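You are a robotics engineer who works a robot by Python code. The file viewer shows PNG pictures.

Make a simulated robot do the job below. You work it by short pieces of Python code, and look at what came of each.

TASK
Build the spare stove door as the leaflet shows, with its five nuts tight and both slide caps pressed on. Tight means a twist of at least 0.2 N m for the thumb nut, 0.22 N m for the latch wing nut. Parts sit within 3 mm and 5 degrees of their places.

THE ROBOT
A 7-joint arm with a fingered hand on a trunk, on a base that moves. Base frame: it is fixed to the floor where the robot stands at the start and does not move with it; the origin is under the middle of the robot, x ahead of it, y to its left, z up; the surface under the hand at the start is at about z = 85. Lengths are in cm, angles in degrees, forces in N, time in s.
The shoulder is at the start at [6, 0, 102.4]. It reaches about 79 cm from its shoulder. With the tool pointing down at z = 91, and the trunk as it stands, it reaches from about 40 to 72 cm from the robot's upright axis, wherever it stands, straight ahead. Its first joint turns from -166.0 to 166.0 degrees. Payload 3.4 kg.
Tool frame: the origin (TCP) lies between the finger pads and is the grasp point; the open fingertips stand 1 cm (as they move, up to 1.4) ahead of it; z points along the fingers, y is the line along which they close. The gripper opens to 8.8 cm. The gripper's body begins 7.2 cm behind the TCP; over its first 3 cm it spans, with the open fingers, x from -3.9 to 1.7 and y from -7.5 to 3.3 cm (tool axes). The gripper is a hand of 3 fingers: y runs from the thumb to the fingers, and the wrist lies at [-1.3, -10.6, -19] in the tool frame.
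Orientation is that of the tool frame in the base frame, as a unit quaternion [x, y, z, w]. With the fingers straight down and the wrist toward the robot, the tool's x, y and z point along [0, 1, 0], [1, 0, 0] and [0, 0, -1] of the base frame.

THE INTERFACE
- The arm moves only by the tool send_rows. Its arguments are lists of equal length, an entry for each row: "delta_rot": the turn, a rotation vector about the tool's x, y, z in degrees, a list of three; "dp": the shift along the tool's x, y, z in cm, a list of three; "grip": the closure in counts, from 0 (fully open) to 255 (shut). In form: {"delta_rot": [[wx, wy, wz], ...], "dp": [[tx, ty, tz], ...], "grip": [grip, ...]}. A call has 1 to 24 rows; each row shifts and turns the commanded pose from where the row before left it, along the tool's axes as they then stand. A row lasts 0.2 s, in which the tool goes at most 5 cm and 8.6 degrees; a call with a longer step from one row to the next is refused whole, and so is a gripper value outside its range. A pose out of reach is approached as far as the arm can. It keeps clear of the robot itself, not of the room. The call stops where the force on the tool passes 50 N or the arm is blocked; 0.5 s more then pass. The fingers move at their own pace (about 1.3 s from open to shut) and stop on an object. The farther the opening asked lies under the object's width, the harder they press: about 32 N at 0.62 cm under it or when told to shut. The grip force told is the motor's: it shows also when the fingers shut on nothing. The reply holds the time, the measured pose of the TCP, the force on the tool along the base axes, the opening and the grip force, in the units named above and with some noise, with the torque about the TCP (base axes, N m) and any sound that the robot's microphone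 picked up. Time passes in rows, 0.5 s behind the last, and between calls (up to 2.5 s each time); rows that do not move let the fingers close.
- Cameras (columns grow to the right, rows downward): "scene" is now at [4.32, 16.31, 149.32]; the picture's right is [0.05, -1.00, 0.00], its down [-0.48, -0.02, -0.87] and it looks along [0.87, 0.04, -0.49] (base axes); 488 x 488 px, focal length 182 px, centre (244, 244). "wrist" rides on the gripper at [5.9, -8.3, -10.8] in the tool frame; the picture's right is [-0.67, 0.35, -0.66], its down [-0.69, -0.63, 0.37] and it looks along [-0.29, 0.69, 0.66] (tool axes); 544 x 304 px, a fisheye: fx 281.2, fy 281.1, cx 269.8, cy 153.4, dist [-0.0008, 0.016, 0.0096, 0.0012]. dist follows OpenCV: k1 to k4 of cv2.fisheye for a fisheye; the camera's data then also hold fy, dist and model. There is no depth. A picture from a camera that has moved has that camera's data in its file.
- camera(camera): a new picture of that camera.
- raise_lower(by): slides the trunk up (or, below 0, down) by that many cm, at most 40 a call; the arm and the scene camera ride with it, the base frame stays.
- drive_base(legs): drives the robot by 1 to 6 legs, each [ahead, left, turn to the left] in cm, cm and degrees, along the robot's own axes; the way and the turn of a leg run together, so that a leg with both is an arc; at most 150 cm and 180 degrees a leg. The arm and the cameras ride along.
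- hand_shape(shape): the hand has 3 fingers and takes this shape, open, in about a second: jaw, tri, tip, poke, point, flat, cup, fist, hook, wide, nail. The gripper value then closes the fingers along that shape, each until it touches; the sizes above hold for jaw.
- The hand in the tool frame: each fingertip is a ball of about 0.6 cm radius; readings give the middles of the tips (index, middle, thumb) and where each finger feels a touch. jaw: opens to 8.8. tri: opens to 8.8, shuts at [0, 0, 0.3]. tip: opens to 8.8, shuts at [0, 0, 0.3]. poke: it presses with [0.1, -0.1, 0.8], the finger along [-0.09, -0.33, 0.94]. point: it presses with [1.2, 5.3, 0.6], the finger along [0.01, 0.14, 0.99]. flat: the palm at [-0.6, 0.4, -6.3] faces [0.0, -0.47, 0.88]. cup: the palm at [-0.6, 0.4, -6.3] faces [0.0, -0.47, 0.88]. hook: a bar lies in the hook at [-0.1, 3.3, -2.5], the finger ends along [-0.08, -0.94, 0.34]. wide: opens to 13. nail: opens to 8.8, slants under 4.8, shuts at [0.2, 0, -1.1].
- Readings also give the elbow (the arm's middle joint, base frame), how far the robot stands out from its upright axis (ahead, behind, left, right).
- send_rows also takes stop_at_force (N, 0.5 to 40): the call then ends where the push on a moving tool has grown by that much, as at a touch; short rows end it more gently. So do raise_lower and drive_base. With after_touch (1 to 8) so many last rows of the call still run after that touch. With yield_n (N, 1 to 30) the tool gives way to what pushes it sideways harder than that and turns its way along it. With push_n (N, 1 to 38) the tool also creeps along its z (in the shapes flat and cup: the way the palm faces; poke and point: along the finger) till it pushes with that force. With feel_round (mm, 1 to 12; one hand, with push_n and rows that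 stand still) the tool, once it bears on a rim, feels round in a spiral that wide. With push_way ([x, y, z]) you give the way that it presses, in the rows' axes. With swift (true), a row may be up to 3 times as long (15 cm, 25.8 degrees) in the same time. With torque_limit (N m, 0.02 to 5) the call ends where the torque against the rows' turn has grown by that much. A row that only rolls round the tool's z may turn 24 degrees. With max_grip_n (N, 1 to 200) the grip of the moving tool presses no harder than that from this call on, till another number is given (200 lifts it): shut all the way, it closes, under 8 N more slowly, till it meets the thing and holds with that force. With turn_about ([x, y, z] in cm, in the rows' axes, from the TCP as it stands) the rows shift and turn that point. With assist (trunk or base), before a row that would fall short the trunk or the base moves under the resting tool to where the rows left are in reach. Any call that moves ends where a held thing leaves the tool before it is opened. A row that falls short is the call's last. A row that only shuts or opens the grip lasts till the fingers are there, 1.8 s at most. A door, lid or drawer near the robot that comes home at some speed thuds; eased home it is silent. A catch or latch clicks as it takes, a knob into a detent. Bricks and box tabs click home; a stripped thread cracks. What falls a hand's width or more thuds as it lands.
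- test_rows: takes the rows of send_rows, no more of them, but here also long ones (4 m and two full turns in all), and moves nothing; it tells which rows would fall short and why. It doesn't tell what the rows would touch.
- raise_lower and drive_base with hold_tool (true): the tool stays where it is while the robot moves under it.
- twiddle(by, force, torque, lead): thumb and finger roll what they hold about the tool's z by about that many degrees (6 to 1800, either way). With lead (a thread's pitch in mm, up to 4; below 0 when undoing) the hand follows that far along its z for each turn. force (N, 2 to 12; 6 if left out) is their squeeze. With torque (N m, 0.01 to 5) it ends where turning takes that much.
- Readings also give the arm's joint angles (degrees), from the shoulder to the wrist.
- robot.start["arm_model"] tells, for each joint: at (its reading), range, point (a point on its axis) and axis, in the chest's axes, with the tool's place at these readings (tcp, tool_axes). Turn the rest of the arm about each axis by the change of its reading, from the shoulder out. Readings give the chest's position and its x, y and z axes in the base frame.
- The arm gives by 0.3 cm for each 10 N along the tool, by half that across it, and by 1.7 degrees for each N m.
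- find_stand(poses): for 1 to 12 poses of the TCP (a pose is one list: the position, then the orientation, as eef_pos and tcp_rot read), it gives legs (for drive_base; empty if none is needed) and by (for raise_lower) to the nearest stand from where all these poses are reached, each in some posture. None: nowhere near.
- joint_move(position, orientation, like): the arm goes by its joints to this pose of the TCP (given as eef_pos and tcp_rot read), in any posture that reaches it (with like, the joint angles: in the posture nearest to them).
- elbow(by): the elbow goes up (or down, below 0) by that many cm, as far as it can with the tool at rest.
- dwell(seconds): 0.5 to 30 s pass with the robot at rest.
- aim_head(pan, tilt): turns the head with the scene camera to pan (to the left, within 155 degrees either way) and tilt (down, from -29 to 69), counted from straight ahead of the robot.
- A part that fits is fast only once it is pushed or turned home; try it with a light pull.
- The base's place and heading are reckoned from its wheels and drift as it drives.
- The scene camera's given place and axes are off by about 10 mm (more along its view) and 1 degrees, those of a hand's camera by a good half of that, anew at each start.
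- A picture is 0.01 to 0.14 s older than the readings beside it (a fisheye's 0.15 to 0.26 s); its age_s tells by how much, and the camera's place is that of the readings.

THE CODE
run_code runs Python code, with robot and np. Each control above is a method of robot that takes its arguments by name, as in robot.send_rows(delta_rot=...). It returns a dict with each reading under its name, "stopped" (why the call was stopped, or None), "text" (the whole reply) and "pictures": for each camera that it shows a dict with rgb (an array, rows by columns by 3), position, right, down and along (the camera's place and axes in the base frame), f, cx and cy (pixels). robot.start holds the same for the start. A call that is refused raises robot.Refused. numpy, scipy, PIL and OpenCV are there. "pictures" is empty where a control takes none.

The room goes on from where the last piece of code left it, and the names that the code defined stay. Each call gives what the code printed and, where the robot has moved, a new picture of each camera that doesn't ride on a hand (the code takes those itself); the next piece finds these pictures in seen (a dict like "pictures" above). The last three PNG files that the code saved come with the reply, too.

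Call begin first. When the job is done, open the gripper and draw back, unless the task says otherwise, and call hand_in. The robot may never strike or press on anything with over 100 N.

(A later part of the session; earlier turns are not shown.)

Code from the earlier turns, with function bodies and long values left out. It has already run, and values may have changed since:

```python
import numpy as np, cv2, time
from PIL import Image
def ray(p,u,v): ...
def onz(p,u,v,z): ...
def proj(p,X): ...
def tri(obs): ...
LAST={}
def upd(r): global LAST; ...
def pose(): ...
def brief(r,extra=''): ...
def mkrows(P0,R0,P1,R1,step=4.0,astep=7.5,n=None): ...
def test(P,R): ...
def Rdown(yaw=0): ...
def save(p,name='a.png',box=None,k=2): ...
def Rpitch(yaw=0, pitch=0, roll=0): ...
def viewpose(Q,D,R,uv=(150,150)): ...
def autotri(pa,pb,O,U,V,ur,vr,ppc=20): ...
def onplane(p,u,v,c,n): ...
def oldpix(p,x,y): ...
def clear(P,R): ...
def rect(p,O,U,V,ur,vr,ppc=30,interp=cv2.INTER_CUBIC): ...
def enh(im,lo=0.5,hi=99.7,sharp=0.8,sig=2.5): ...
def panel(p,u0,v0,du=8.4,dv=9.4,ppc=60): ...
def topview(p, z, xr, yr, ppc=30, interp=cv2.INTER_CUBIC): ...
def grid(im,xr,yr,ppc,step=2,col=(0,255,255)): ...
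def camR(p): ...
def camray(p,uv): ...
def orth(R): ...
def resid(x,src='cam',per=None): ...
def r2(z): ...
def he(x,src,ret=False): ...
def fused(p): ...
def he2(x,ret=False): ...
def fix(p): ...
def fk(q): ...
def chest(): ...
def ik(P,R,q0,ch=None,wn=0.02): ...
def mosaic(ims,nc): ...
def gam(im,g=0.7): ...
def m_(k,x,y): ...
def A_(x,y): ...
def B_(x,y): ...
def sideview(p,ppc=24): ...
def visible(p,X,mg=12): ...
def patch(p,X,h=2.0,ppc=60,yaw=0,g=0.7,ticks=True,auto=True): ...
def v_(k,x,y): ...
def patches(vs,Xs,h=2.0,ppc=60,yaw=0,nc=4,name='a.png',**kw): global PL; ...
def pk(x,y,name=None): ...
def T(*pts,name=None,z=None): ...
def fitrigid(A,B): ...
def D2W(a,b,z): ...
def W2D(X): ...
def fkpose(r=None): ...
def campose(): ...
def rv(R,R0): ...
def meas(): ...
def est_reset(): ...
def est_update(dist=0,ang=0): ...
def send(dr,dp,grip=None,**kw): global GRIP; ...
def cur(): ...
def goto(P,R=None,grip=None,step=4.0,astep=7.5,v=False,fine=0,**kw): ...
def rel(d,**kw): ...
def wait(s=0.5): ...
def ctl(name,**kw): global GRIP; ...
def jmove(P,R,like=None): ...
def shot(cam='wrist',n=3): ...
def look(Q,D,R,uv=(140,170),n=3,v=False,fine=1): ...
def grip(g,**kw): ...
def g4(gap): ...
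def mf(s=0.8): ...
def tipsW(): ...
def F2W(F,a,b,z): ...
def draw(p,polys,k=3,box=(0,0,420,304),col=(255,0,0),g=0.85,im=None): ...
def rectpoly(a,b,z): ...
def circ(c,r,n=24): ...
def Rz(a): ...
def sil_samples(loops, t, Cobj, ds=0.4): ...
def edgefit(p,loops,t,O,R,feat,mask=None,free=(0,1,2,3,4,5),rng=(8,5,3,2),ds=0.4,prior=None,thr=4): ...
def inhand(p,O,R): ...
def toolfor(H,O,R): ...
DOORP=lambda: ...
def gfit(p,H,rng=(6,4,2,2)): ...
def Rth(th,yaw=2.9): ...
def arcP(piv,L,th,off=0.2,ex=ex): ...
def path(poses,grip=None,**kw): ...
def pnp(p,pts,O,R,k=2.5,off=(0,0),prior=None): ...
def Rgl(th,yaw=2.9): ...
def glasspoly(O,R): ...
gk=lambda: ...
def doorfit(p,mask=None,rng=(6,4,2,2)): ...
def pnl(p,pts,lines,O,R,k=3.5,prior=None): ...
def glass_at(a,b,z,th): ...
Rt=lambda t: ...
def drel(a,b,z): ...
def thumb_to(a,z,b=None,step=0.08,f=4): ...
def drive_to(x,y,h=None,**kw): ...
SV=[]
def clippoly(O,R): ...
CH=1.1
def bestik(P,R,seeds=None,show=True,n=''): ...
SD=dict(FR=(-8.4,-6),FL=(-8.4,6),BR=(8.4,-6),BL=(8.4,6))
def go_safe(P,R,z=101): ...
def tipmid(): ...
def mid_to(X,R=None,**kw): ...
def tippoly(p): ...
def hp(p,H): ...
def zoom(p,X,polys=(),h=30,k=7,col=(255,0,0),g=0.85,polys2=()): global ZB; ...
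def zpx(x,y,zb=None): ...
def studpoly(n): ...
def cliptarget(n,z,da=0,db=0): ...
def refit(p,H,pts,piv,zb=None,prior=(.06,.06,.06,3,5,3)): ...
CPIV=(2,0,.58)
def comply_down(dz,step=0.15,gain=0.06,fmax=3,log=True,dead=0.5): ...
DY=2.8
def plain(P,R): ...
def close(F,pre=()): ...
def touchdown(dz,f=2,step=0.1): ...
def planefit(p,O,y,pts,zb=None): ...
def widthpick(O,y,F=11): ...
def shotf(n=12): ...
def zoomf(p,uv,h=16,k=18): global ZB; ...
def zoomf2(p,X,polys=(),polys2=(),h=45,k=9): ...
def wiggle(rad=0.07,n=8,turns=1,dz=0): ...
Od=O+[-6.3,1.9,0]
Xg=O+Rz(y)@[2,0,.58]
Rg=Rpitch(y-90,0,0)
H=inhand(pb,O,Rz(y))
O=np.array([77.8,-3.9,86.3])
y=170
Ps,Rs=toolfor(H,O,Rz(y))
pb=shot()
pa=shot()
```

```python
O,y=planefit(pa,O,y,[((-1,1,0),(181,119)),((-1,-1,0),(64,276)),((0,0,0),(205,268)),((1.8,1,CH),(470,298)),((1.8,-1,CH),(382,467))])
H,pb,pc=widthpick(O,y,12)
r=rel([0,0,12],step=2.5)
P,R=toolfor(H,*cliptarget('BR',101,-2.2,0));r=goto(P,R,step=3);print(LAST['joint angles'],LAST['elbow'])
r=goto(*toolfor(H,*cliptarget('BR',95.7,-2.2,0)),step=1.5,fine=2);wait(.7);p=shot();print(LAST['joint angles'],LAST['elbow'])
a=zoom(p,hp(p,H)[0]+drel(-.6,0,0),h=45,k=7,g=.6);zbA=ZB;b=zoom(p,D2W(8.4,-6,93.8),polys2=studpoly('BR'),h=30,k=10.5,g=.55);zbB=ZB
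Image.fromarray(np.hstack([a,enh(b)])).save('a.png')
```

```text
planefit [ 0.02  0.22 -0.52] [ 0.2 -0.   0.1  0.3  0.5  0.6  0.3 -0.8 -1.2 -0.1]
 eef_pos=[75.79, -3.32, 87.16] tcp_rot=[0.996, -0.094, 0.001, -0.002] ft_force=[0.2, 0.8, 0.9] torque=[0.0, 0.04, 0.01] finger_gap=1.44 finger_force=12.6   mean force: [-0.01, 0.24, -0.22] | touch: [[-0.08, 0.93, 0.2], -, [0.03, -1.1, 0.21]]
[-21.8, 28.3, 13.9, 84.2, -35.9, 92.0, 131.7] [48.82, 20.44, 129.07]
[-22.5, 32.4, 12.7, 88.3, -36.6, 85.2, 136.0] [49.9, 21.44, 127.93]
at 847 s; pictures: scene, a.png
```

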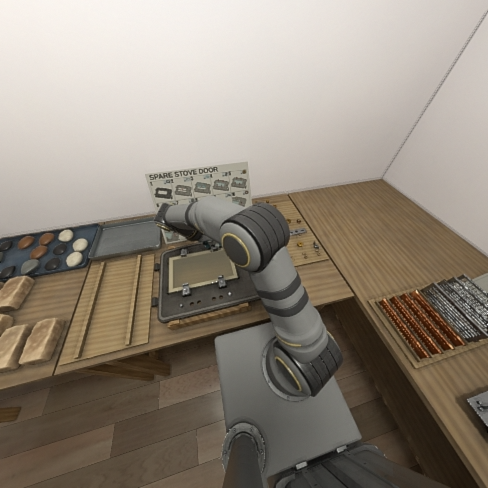

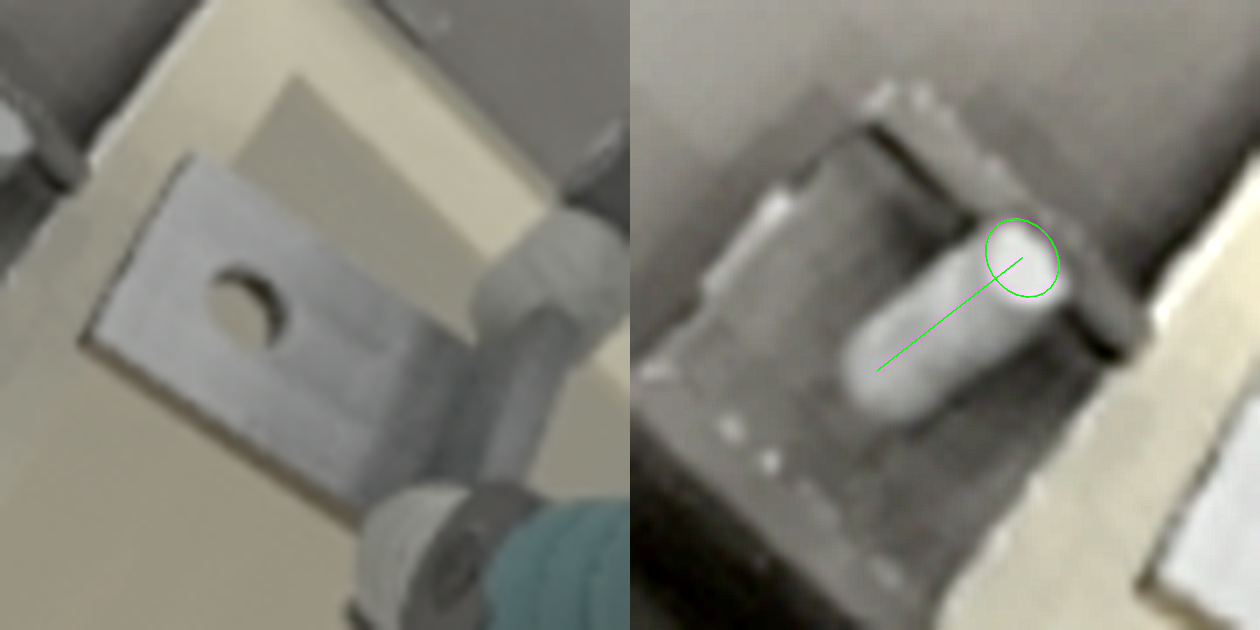

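```python
s_=W2D(onz(p,*zpx(1023-630,268,zbB),94.73));da,db=s_[:2]-SD['BR'];print(s_)
H=refit(p,H,[((-1,1,0),(194,149)),((-1,-1,0),(86,334)),((0,0,0),(246,306)),((1.8,1,0),(476,350)),((1.8,1,CH),(541,308))],CPIV,zb=zbA,prior=(.06,.06,.06,2,10,3))
print('pinch in tool',H[0]+H[1]@CPIV,LAST['touch'])
r=goto(*toolfor(H,*cliptarget('BR',95.7,da,db)),step=.8,astep=2.5)
r=goto(*toolfor(H,*cliptarget('BR',95.25,da,db)),step=.4,fine=1);print(LAST['joint angles'])
r=goto(*toolfor(H,*cliptarget('BR',95.0,da,db)),step=.15,grip=255,max_grip_n=2.5)
r=wiggle(0.08,8,2,-0.1);wait(.5);p=shotf(4);ims=[zoomf2(p,D2W(8.4,-6,94.7),k=6,polys2=studpoly('BR'))]
r=wiggle(0.06,8,2,-0.4);print(mf());p=shotf(4);ims.append(zoomf2(p,D2W(8.4,-6,94.7),k=6,polys2=studpoly('BR'),polys=clippoly(*hp(p,H))[:1]));ims.append(zoomf2(p,D2W(8.4,-6,94.7),k=6))
Image.fromarray(np.hstack(ims)).save('a.png')
```

```text
[ 8.36 -5.96 94.73]
refit [ 0.07 -0.14 -0.01  1.45 -8.56  1.94] res [ 1.1  0.1 -0.2 -0.2  0.1  0.9 -0.9 -0.3 -0.1 -0.9]
pinch in tool [-0.042 -0.125  0.292] [[-0.07, 0.82, 0.38], None, [0.0, -1.13, 0.2]]
[-23.5, 31.8, 10.9, 90.1, -39.3, 78.9, 143.4]
[-0.31 -0.05 -0.09]
at 860 s; pictures: scene, a.png
```

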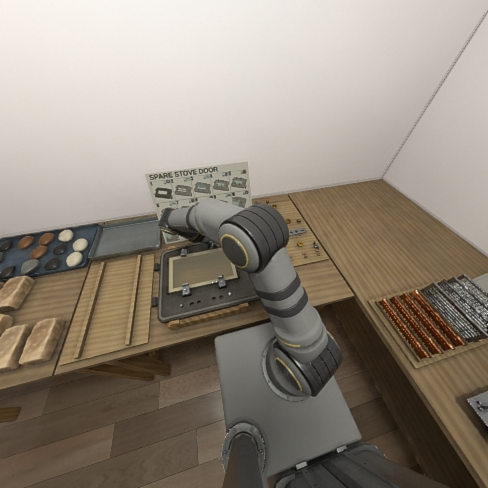

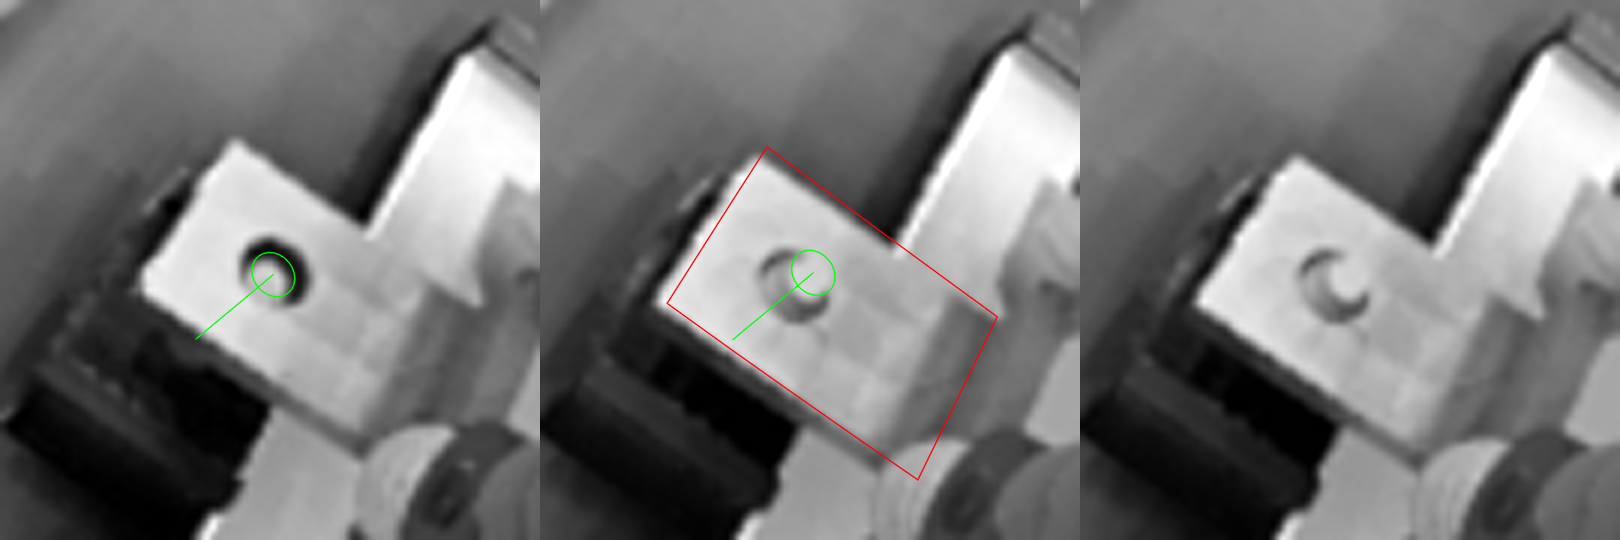

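```python
r=wiggle(0.04,8,2,-0.9);print(mf(),cur()[0]);f=comply_down(0.65,fmax=1.0,step=.14)
r=grip(170);wait(.5);r=rel([0,0,3.5],step=1);wait(.5);pb=shot()
r=goto(cur()[0]+[-1,-2,4]);r=plain(D2W(2,-8,104),Rdown(0))
V=[look(D2W(8,-6,93),19,Rpitch(0,0),(110,190)),look(D2W(8,-6,93),19,Rpitch(-20,20),(130,170))]
X,R=cliptarget('BR',93.08)
Image.fromarray(mosaic([zoom(p,X,h=40,k=5,g=.65) for p in [pb]+V]+[zoom(p,X,clippoly(X,R),polys2=studpoly('BR'),h=40,k=5,g=.65) for p in [pb]+V],3)).save('a.png')
```

```text
[-0.1   0.4  -0.34] [76.168 28.96  94.461]
[76.17 28.96 94.46] [ 0.23  0.53 -0.07]
[76.16 29.01 94.32] [ 0.   -0.19 -0.25]
[76.15 29.01 94.18] [-0.06  0.98 -0.2 ]
[76.14 29.07 94.04] [ 0.01 -0.08  0.89]
[76.13 29.07 93.91] [0.47 0.08 2.05]
jm eef_pos=[71.84, 26.86, 104.04] tcp_rot=[0.706, 0.708, -0.002, -0.001] ft_force=[-0.4, 0.1, -0.2] torque=[-0.02, 0.02, 0.0] finger_gap=2.82 finger_force=0.0   
[-16.9, -8.3, 4.4, 125.4, -26.7, 31.3, 43.1]
at 882 s; pictures: scene, a.png
```

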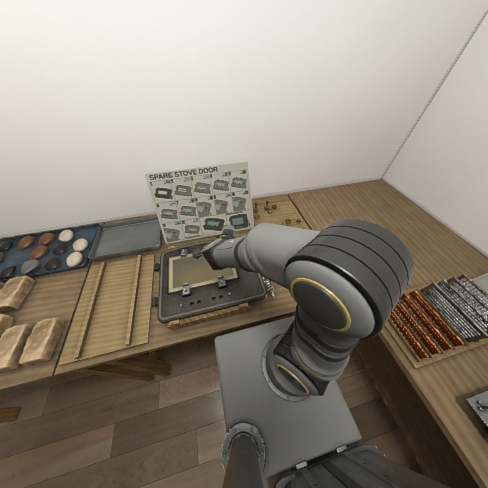

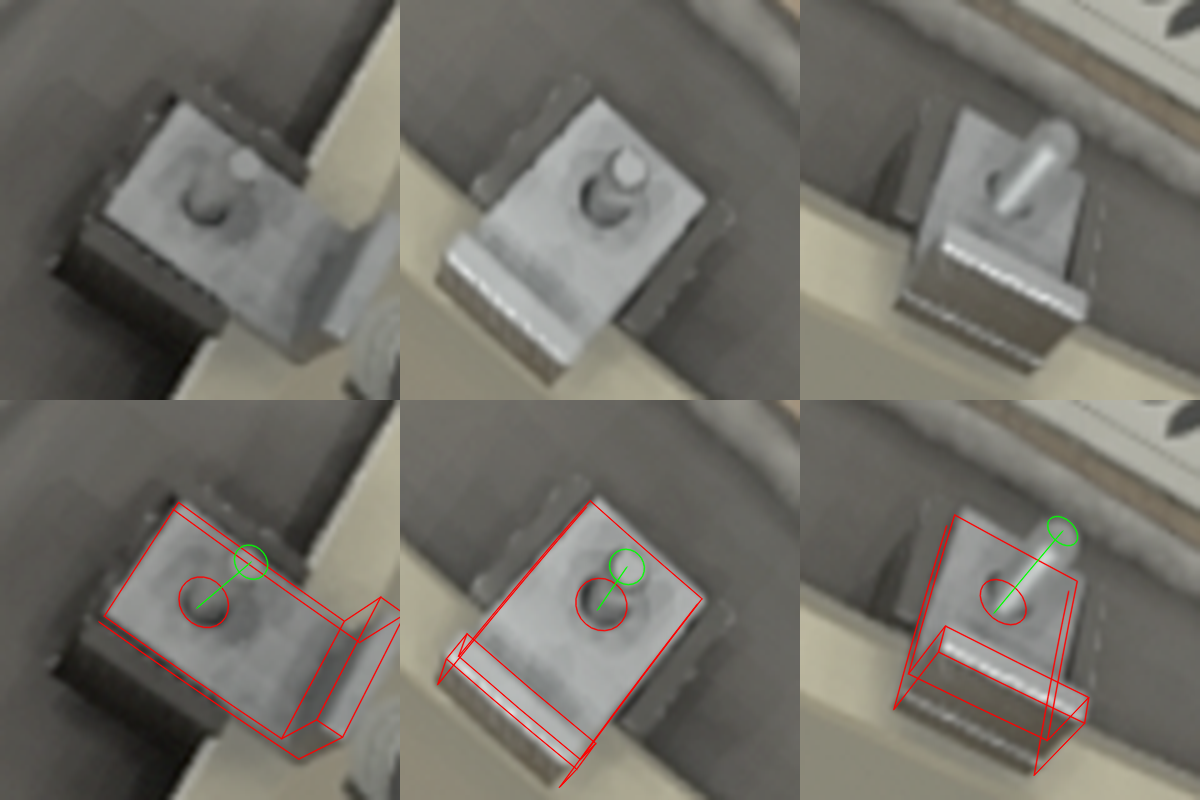

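```python
print(patches(SV,[(77.6,-8.3,87.1),(90.6,1.4,87.1),(93,-8.5,87.1),(99.3,6.8,87.1)],h=2.0,ppc=70,yaw=0,nc=4,name='a.png',g=0.9))
```

```text
[[6, 5], [1, 0, 4, 5], [2, 3, 4, 0], [1, 0]]
at 882 s; pictures: a.png
```

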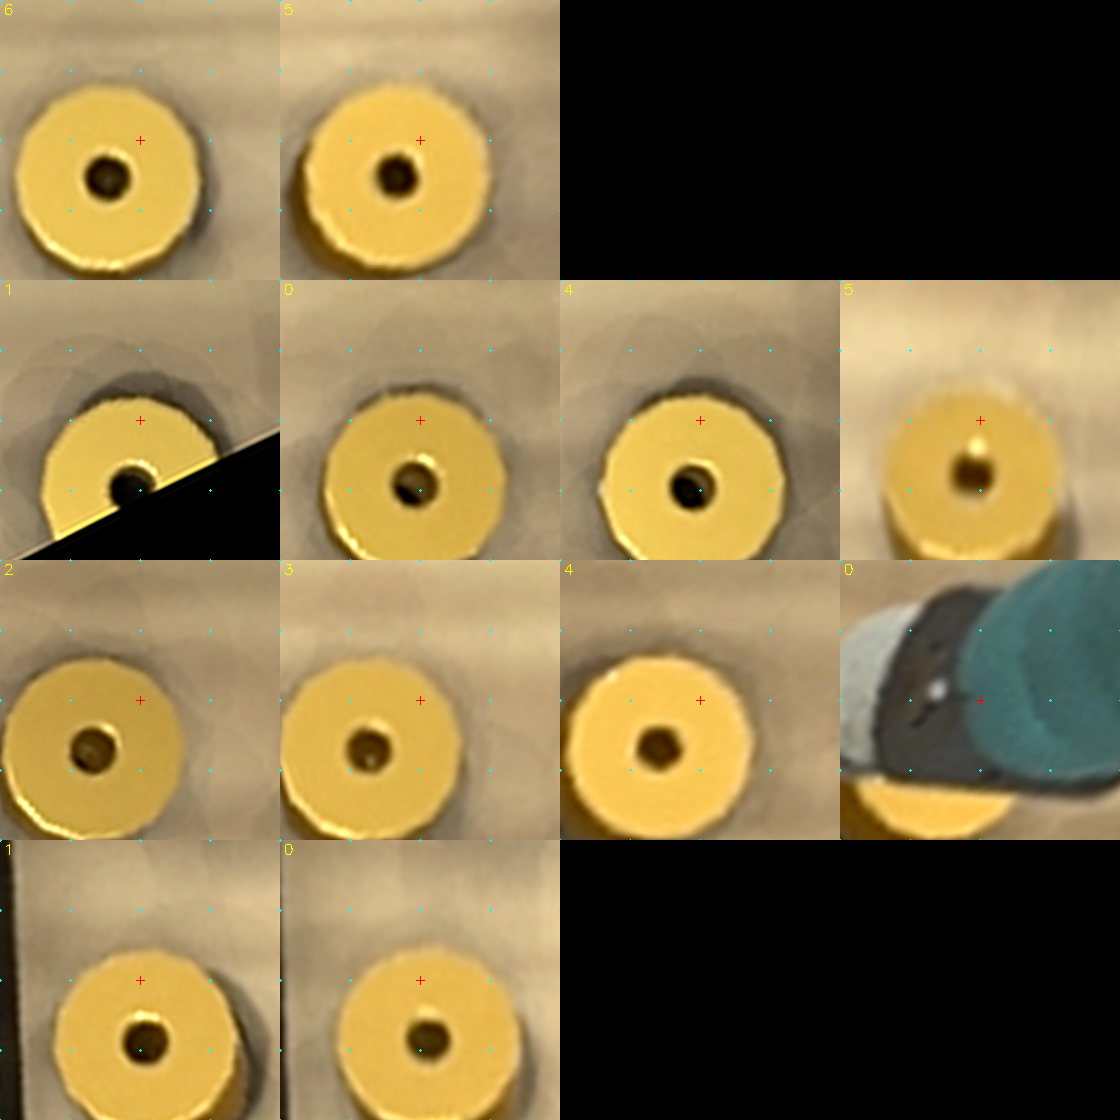

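```python
import inspect
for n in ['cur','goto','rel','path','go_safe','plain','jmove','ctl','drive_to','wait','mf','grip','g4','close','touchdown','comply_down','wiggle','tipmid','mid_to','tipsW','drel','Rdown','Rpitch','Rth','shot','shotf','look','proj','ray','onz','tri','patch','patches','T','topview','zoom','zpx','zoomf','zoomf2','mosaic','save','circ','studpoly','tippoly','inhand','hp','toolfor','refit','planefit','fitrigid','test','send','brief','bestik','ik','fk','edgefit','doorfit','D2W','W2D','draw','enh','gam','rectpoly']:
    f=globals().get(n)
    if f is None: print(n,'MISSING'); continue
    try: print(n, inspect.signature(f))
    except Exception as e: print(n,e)
print(cur())
print(T((107,177),(397,176),z=87.1))
print(T((415,484),(692,487),(972,473),z=87.1))
print(T((93,750),(369,750),(658,748),z=87.1))
print(T((145,1042),(427,1040),z=87.1))
```

```text
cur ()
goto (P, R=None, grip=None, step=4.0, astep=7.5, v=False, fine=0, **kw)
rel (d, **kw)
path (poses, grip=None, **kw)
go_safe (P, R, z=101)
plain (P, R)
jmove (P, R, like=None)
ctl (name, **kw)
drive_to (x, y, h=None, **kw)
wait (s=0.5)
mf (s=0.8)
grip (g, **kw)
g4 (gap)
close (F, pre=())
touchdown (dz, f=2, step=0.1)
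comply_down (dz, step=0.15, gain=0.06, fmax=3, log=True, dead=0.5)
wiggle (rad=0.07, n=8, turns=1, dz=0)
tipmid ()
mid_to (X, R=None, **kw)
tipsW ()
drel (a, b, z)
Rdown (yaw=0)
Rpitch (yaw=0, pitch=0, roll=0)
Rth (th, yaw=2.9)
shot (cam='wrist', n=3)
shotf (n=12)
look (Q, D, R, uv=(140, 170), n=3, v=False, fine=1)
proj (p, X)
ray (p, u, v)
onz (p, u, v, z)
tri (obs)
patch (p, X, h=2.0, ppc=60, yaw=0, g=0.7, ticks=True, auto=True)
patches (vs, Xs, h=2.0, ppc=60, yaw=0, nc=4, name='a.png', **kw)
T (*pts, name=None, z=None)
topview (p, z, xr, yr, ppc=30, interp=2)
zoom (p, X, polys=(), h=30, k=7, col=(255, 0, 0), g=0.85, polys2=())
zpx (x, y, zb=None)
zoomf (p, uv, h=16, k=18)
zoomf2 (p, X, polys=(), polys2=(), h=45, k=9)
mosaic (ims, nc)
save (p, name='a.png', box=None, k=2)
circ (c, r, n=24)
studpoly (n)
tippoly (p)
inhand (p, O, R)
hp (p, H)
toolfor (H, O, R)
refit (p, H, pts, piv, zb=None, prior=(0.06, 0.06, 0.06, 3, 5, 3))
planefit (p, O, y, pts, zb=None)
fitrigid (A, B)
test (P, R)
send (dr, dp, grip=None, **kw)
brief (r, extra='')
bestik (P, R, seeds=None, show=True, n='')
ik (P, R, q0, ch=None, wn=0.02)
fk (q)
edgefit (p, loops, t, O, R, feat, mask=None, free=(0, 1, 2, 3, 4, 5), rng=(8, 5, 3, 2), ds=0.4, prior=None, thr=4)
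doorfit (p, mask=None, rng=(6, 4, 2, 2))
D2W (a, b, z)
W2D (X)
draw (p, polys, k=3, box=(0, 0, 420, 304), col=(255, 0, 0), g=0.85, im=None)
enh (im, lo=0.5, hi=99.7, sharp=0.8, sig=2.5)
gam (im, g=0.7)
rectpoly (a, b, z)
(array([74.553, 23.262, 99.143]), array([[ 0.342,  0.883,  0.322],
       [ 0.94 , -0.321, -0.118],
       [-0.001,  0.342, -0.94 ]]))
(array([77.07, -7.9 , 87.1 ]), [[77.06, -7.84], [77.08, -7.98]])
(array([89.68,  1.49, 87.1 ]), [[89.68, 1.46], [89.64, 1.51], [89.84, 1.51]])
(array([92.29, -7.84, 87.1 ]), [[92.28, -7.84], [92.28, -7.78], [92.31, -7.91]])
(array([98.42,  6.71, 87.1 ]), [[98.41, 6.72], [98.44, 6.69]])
at 882 s; pictures: none, as the robot has not moved
```

```python
NUT={1:np.array([77.07,-7.9,87.1]),2:np.array([89.68,1.49,87.1]),3:np.array([92.29,-7.84,87.1]),4:np.array([98.42,6.71,87.1])}
rel([0,0,4])
Rn=Rdown(-20)
r=plain(np.array([76,-6,100.]),Rn)
print(cur(), LAST.keys() if isinstance(LAST,dict) else type(LAST))
goto(NUT[1]+[0,0,3.0],Rn,grip=140,fine=1)
wait(0.6)
p=shot()
def nutpoly(c,h=1.1,r=1.3,ax=None):
    c=np.array(c,float)
    return [circ(c,r,32),circ(c-[0,0,h],r,32),circ(c,0.3,16)]
im=zoom(p,NUT[1],nutpoly(NUT[1]),h=60,k=7,polys2=tippoly(p))
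print(type(im))
try: im.save('a.png')
except Exception as e: print(e)
save(p,'b.png')
print(tipsW())
```

```text
jm eef_pos=[76.09, -6.05, 100.01] tcp_rot=[0.82, 0.573, 0.001, 0.0] ft_force=[-0.3, -0.1, 0.1] torque=[0.0, 0.0, -0.01] finger_gap=2.82 finger_force=0.1   
[21.2, 8.4, -11.4, 114.8, 19.9, 21.4, -25.3]
(array([ 76.022,  -6.048, 100.011]), array([[ 0.344,  0.939,  0.   ],
       [ 0.939, -0.344,  0.001],
       [ 0.001, -0.   , -1.   ]])) dict_keys(['stopped', 'text', 'clock', 'eef_pos', 'tcp_rot', 'ft_force', 'torque', 'finger_gap', 'finger_force', 'shape', 'fingertips', 'joint angles', 'elbow', 'trunk travel left (down, up)', 'robot x, y, heading', 'stands out', 'chest position', 'chest axes', 'head pan, tilt', 'pictures'])
<class 'numpy.ndarray'>
'numpy.ndarray' object has no attribute 'save'
[[79.46 -8.76 89.76]
 [76.53 -8.52 94.06]
 [74.59 -6.99 89.87]]
at 889 s; pictures: scene, b.png
```

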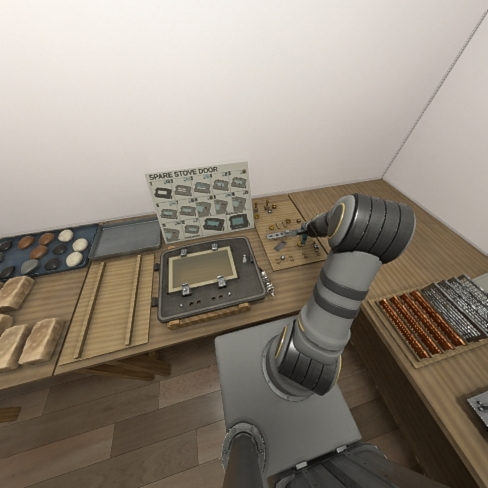

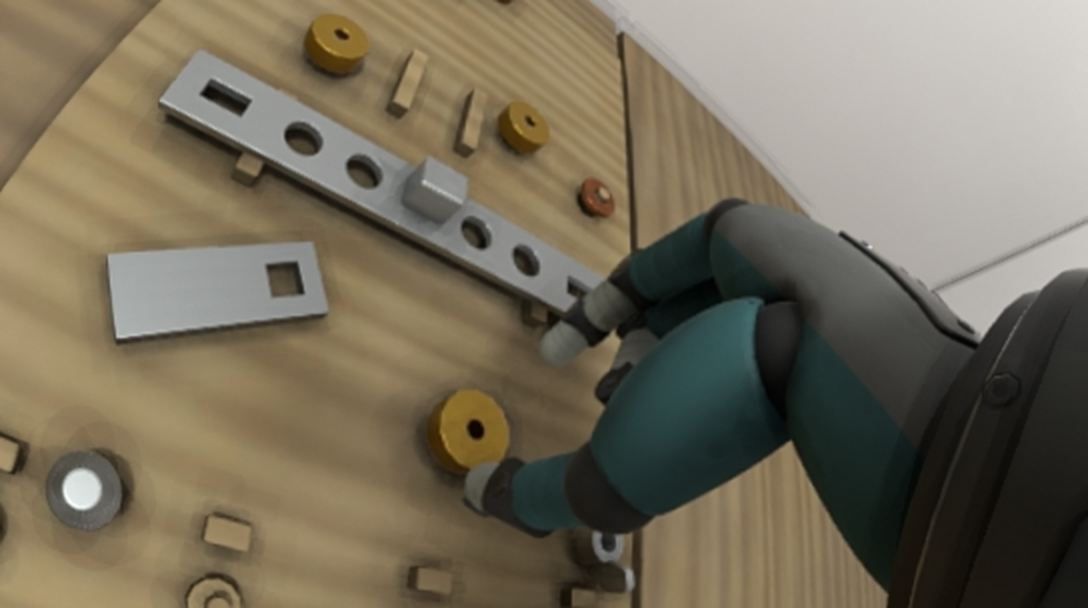

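```python
from PIL import Image
def sv(im,name='a.png'): Image.fromarray(np.asarray(im).astype(np.uint8)).save(name)
sv(im)
print(im.shape, ZB)
print(LAST['text'])
```

```text
(840, 840, 3) (np.int64(176), np.int64(155), 7)
clock: 889.2
eef_pos: [77.06, -7.7, 90.12]
tcp_rot: [0.82, 0.573, 0.001, 0.0]
ft_force: [0.0, 0.5, -1.2]
mean force: [0.15, -0.36, -0.04]
torque: [-0.02, 0.0, -0.05]
finger_gap: 3.69
finger_force: 0.0
shape: tip
fingertips: [[-0.03, 2.56, 0.35], [-0.81, -0.28, -3.95], [-0.04, -2.62, 0.24]]
joint angles: [39.7, 24.2, 6.7, 114.6, 40.5, 6.6, -50.5]
elbow: [46.41, 5.38, 130.41]
trunk travel left (down, up): [-55.2, 3.8]
robot x, y, heading: [29.1, 13.29, 2.8]
stands out: [51.3, 27.0, 26.8, 26.9]
chest position: [29.15, 13.23, 107.69]
chest axes: [[0.9988, 0.0485, 0.0003], [-0.0485, 0.9988, -0.0001], [-0.0003, 0.0001, 1.0]]
head pan, tilt: [-15.1, 50.0]
at 889 s; pictures: a.png
```

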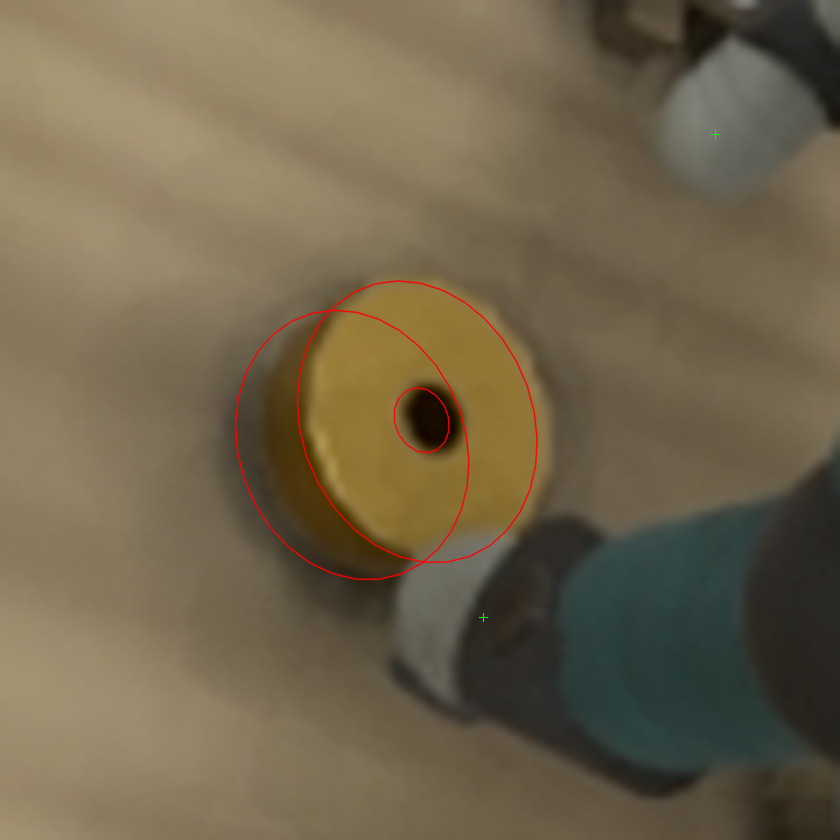

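```python
obs1=[(p,*zpx(432,417))]
pA=p
ps=[]
for yw,pt in [(25,0),(-60,0)]:
    R_=Rdown(yw)
    goto(NUT[1]+[0,0,3.0],R_,grip=120,fine=1); wait(0.6)
    ps.append(shot())
ims=[];zbs=[]
for q in ps:
    ims.append(zoom(q,NUT[1],nutpoly(NUT[1]),h=40,k=7)); zbs.append(ZB)
sv(np.hstack(ims)); print(zbs)
```

```text
[(np.int64(195), np.int64(175), 7), (np.int64(195), np.int64(175), 7)]
at 898 s; pictures: scene, a.png
```

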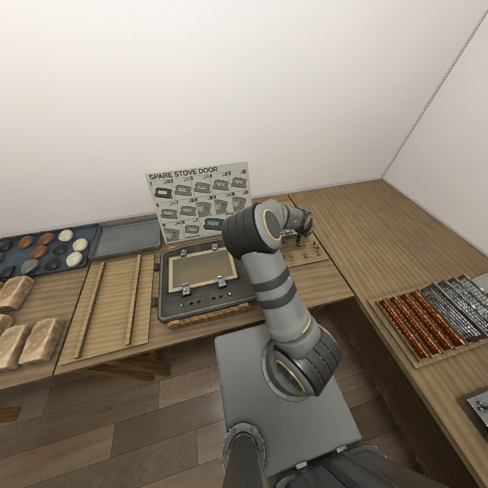

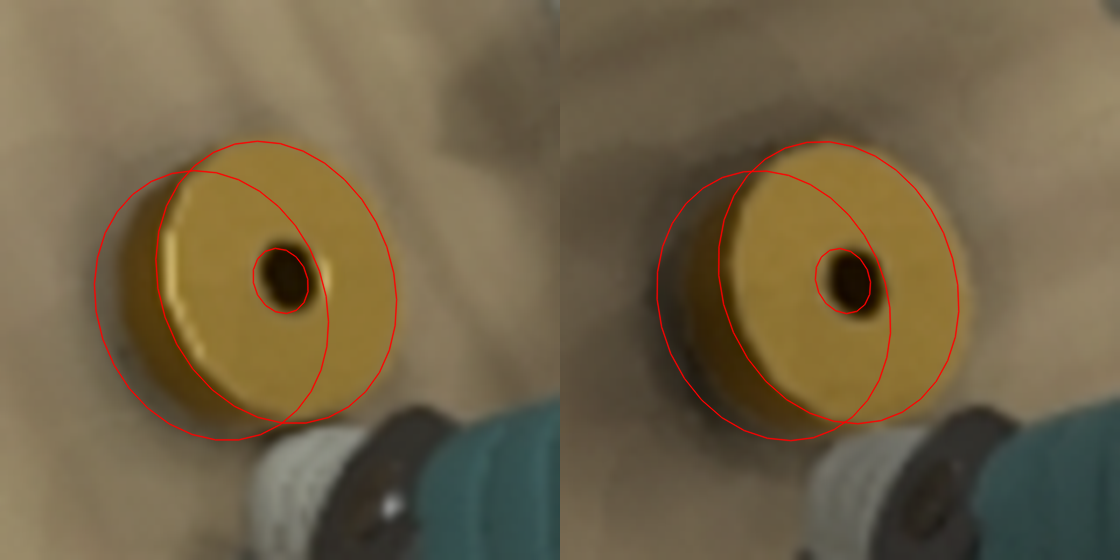

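```python
obs=obs1+[(ps[0],*zpx(289,276,zbs[0])),(ps[1],*zpx(855-560,283,zbs[1]))]
X=tri(obs); print(X)
X=X[0] if isinstance(X,tuple) else X
ims=[]
for q in [pA]+ps:
    ims.append(zoom(q,X,[circ(X,1.22,32),circ(X-[0,0,.08],1.3,32),circ(X-[0,0,.92],1.3,32),circ(X,.3,16)],h=30,k=7))
sv(np.hstack(ims))
```

```text
(array([77.026, -7.873, 87.308]), [[-0.1, 0.2], [-0.0, -0.1], [0.1, -0.2]])
at 898 s; pictures: a.png
```

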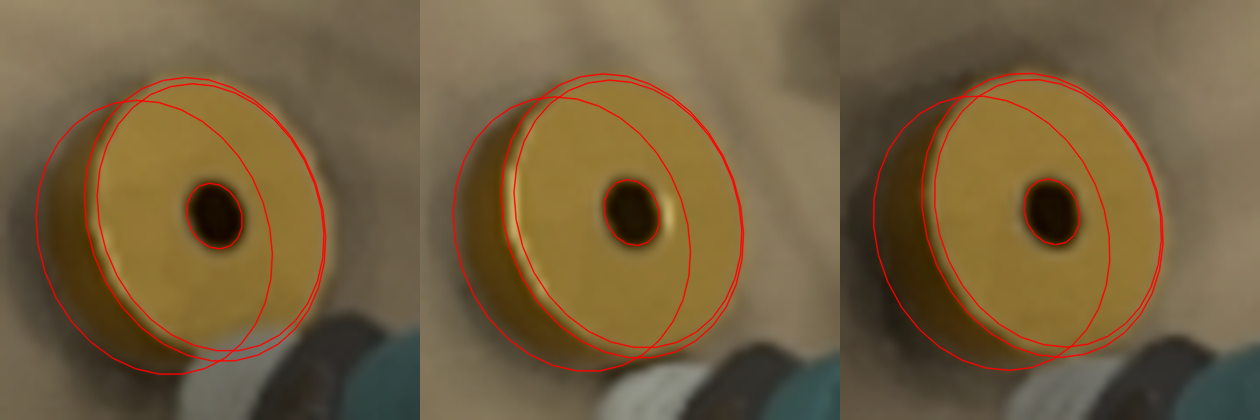

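```python
NUT[1]=X.copy()
rel([0,0,4])
plain(np.array([77,-7.9,96.]),Rn)
goto(NUT[1]+[0,0,2.0],Rn,grip=152,fine=1)
print(tipmid())
mid_to(NUT[1]+[0,0,-0.42],Rn,fine=2,step=1.0)
wait(0.5); print(tipsW(), mf())
p=shot()
sv(zoom(p,NUT[1],[circ(X,1.22,32),circ(X-[0,0,.92],1.3,32),circ(X,.3,16)],h=70,k=6,polys2=tippoly(p)))
```

```text
jm eef_pos=[77.01, -7.86, 96.08] tcp_rot=[0.818, 0.575, -0.002, 0.003] ft_force=[0.2, 0.2, 0.7] torque=[0.0, 0.02, 0.02] finger_gap=4.54 finger_force=0.1   
[35.5, 15.9, 1.9, 113.2, 22.7, 15.5, -31.1]
[-0.02  -0.04   0.205]
[[79.25 -8.69 86.85]
 [76.6  -8.61 91.  ]
 [74.79 -7.06 86.9 ]] [-0.24  0.29  0.04]
at 909 s; pictures: scene, a.png
```

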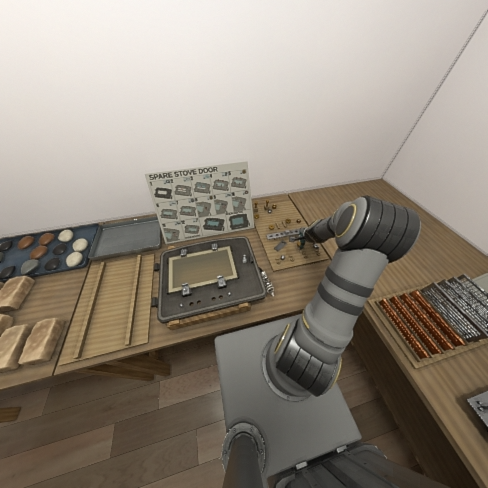

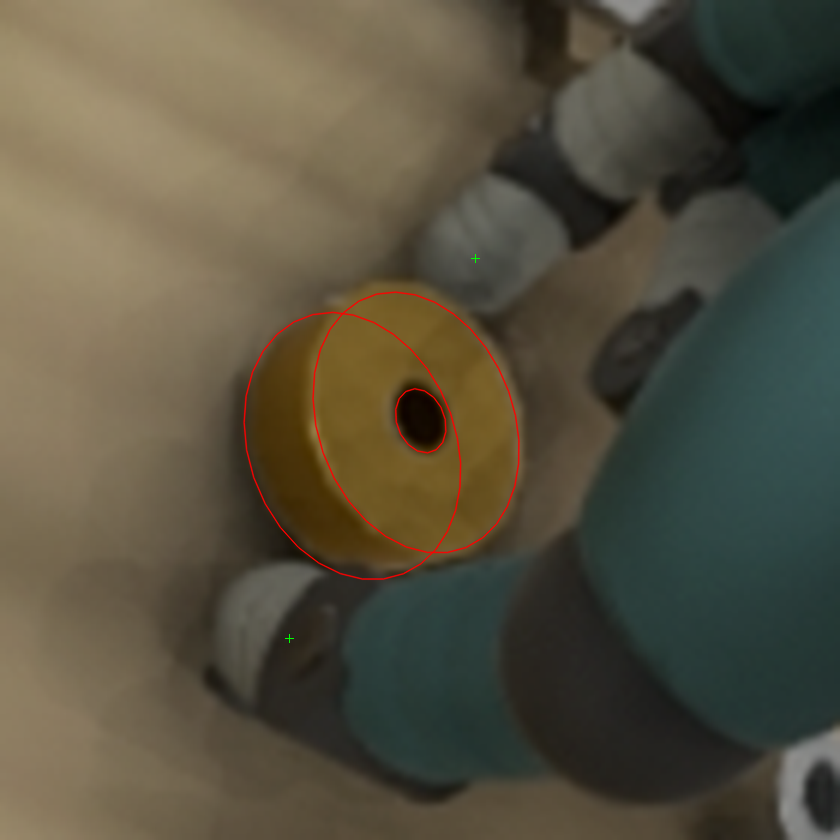

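```python
r=close(5)
print(LAST['finger_gap'],LAST['finger_force'],LAST['fingertips'], tipsW())
rel([0,0,1.0],step=0.5); rel([0,0,4])
wait(0.6)
print(LAST['text'])
p=shot()
P,R=cur()
tm=P+R@tipmid()
Xh=tm+[0,0,0.42]
sv(zoom(p,Xh,[circ(Xh,1.22,32),circ(Xh-[0,0,.92],1.3,32),circ(Xh,.3,16)],h=60,k=7,polys2=tippoly(p)))
print(ZB)
```

```text
eef_pos=[77.1, -7.83, 86.97] tcp_rot=[0.819, 0.574, -0.004, 0.0] ft_force=[0.3, 1.4, -0.6] torque=[-0.02, 0.02, 0.02] finger_gap=2.1 finger_force=4.7   mean force: [-0.14, 0.04, 0.11] | touch: [[0.15, 1.34, 0.25], -, [-0.14, -1.28, 0.17]]
2.1 4.7 [[0.04, 1.65, 0.37], [-0.72, -0.15, -4.82], [0.02, -1.76, 0.11]] [[78.63 -8.4  86.71]
 [76.68 -8.49 91.9 ]
 [75.42 -7.25 86.97]]
clock: 913.6
eef_pos: [77.14, -8.1, 92.15]
tcp_rot: [0.819, 0.574, -0.004, 0.0]
ft_force: [0.3, 0.5, -0.9]
mean force: [0.15, 0.29, -0.6]
torque: [0.01, -0.06, 0.01]
finger_gap: 2.09
finger_force: 4.8
shape: tip
fingertips: [[0.04, 1.65, 0.37], [-0.72, -0.15, -4.82], [0.02, -1.76, 0.11]]
touch: [[0.05, 1.28, 0.29], -, [-0.17, -1.3, 0.18]]
joint angles: [38.8, 21.3, 5.6, 114.1, 27.9, 9.7, -37.6]
elbow: [45.49, 6.21, 130.65]
trunk travel left (down, up): [-55.2, 3.8]
robot x, y, heading: [29.1, 13.29, 2.8]
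stands out: [50.7, 27.0, 26.8, 27.1]
chest position: [29.15, 13.23, 107.7]
chest axes: [[0.9988, 0.0485, 0.0003], [-0.0485, 0.9988, -0.0001], [-0.0003, 0.0001, 1.0]]
head pan, tilt: [-15.1, 50.0]
(np.int64(207), np.int64(143), 7)
at 914 s; pictures: scene, a.png
```

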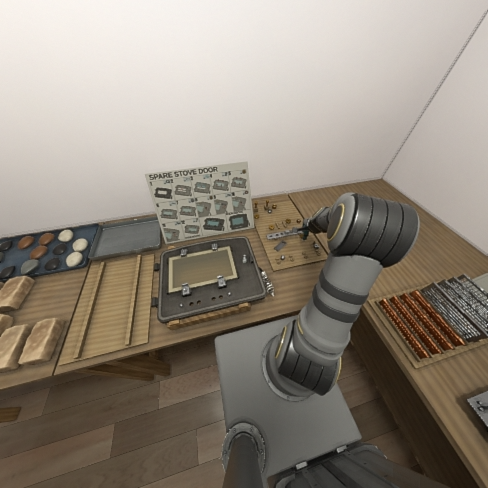

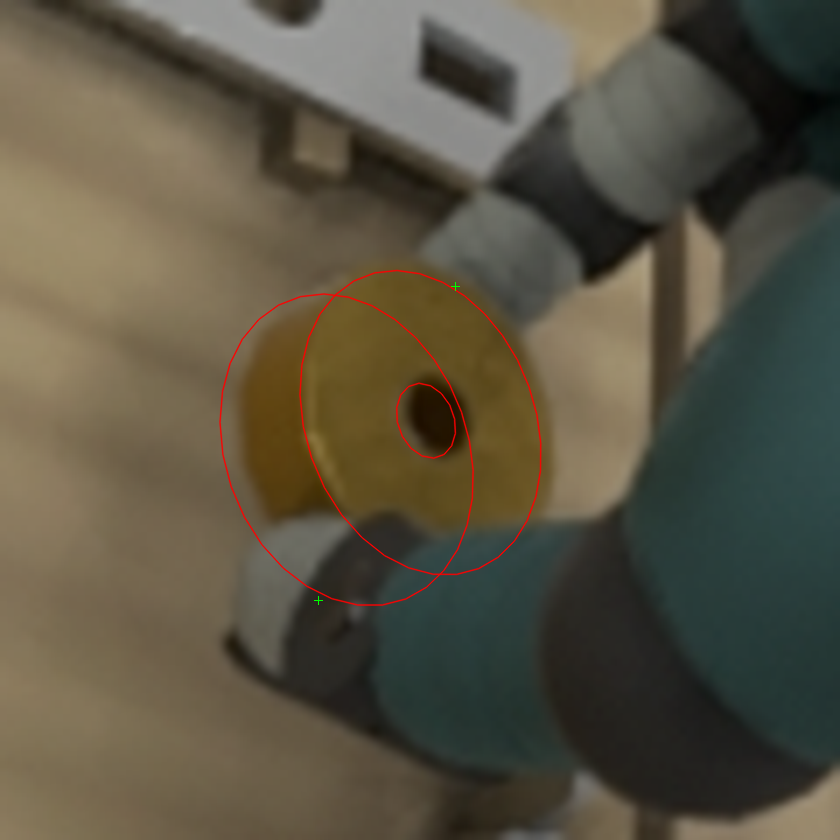

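```python
print([ (j['range']) for j in robot.start['arm_model']['joints']] if 'joints' in robot.start['arm_model'] else robot.start['arm_model'])
for n in ['BR','BL','FR','FL']:
    S=D2W(*SD[n],94.73)
    for yw in (93,-87):
        bestik(S+[0,0,0.5],Rdown(yw),n=f'{n} {yw}')
```

```text
{'at': [36.04, 7.88, -11.56, 79.67, 30.06, 68.24, -52.37], 'range': [[-164.0, 164.0], [-84.0, 118.0], [-147.0, 147.0], [2.0, 147.0], [-164.0, 164.0], [-115.0, 115.0], [-172.0, 172.0]], 'point': [[6.04, -0.01, -15.32], [6.05, -0.01, 0.03], [6.92, -0.65, 7.77], [11.23, -4.63, 25.36], [17.92, -11.76, 29.23], [32.19, -27.3, 30.18], [36.4, -27.3, 24.59]], 'axis': [[-0.0005, 0.0001, -1.0], [0.5883, 0.8087, -0.0002], [0.1113, -0.0808, 0.9905], [0.7368, 0.6755, -0.0277], [0.676, -0.7355, 0.045], [0.6327, 0.6106, 0.4763], [0.6014, -0.0001, -0.7989]], 'slides': [False, False, False, False, False, False, False], 'tcp': [42.78, -26.03, 11.19], 'tool_axes': [[0.0, 1.0, -0.0001], [1.0, 0.0, -0.0005], [-0.0005, -0.0001, -1.0]]}
BR 93 [  -6.   33.   -3.   89.   44.   64. -109.] err 0.0 0.0 elbow [ 52.  16. 128.] wrist [ 80.  19. 114.]
BR -87 [-37.  41. -11.  76. -26.  82. 125.] err 0.0 0.0 elbow [ 51.  26. 125.] wrist [ 76.  40. 114.]
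BL 93 [-19.  38.  -1.  81.  44.  57. -95.] err 0.0 0.0 elbow [ 52.  20. 126.] wrist [ 79.  31. 114.]
BL -87 [-49.  64. -24.  39.  -9. 101. 123.] err 0.0 0.0 elbow [ 52.  32. 116.] wrist [ 76.  52. 114.]
FR 93 [  -3.    1.    3.  134.   49.   53. -117.] err 0.0 0.0 elbow [ 39.  14. 134.] wrist [ 63.  18. 114.]
FR -87 [-40.  14.   3. 117. -27.  78. 146.] err 0.0 0.0 elbow [ 42.  20. 132.] wrist [ 60.  39. 114.]
FL 93 [ -16.    8.   12.  125.   52.   40. -101.] err 0.0 0.0 elbow [ 42.  16. 133.] wrist [ 63.  30. 114.]
FL -87 [-64.  32. -12.  92. -16.  87. 147.] err 0.0 0.0 elbow [ 42.  28. 128.] wrist [ 59.  51. 114.]
at 914 s; pictures: none, as the robot has not moved
```

```python
R93=Rdown(DY+90)
rel([0,0,9])
S=D2W(*SD['BR'],94.73)
r=plain(S+[0,0,7],R93)
print(LAST['finger_gap'],LAST['touch'] if 'touch' in LAST else None)
goto(S+[2.0,1.0,2.2],R93,fine=1); wait(0.6)
p=shot()
P,R=cur()
tm=P+R@tipmid()
Xh=tm+[0,0,0.42]
save(p,'b.png')
sv(zoom(p,(Xh+S)/2,[circ(Xh,1.22,32),circ(Xh-[0,0,.92],1.3,32),circ(Xh,.3,16)]+studpoly('BR'),h=70,k=6,polys2=tippoly(p)))
print(ZB)
```

```text
jm eef_pos=[78.15, 29.37, 101.81] tcp_rot=[-0.024, 1.0, 0.001, 0.002] ft_force=[-0.3, -0.5, -1.0] torque=[0.0, 0.01, 0.02] finger_gap=2.11 finger_force=5.4   touch: [[0.15, 1.31, 0.37], -, [-0.09, -1.15, 0.23]]
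[-4.2, 27.5, -0.5, 84.7, 40.0, 70.0, -101.1]
2.11 [[0.15, 1.31, 0.37], None, [-0.09, -1.15, 0.23]]
(np.int64(168), np.int64(132), 6)
at 920 s; pictures: scene, b.png, a.png
```

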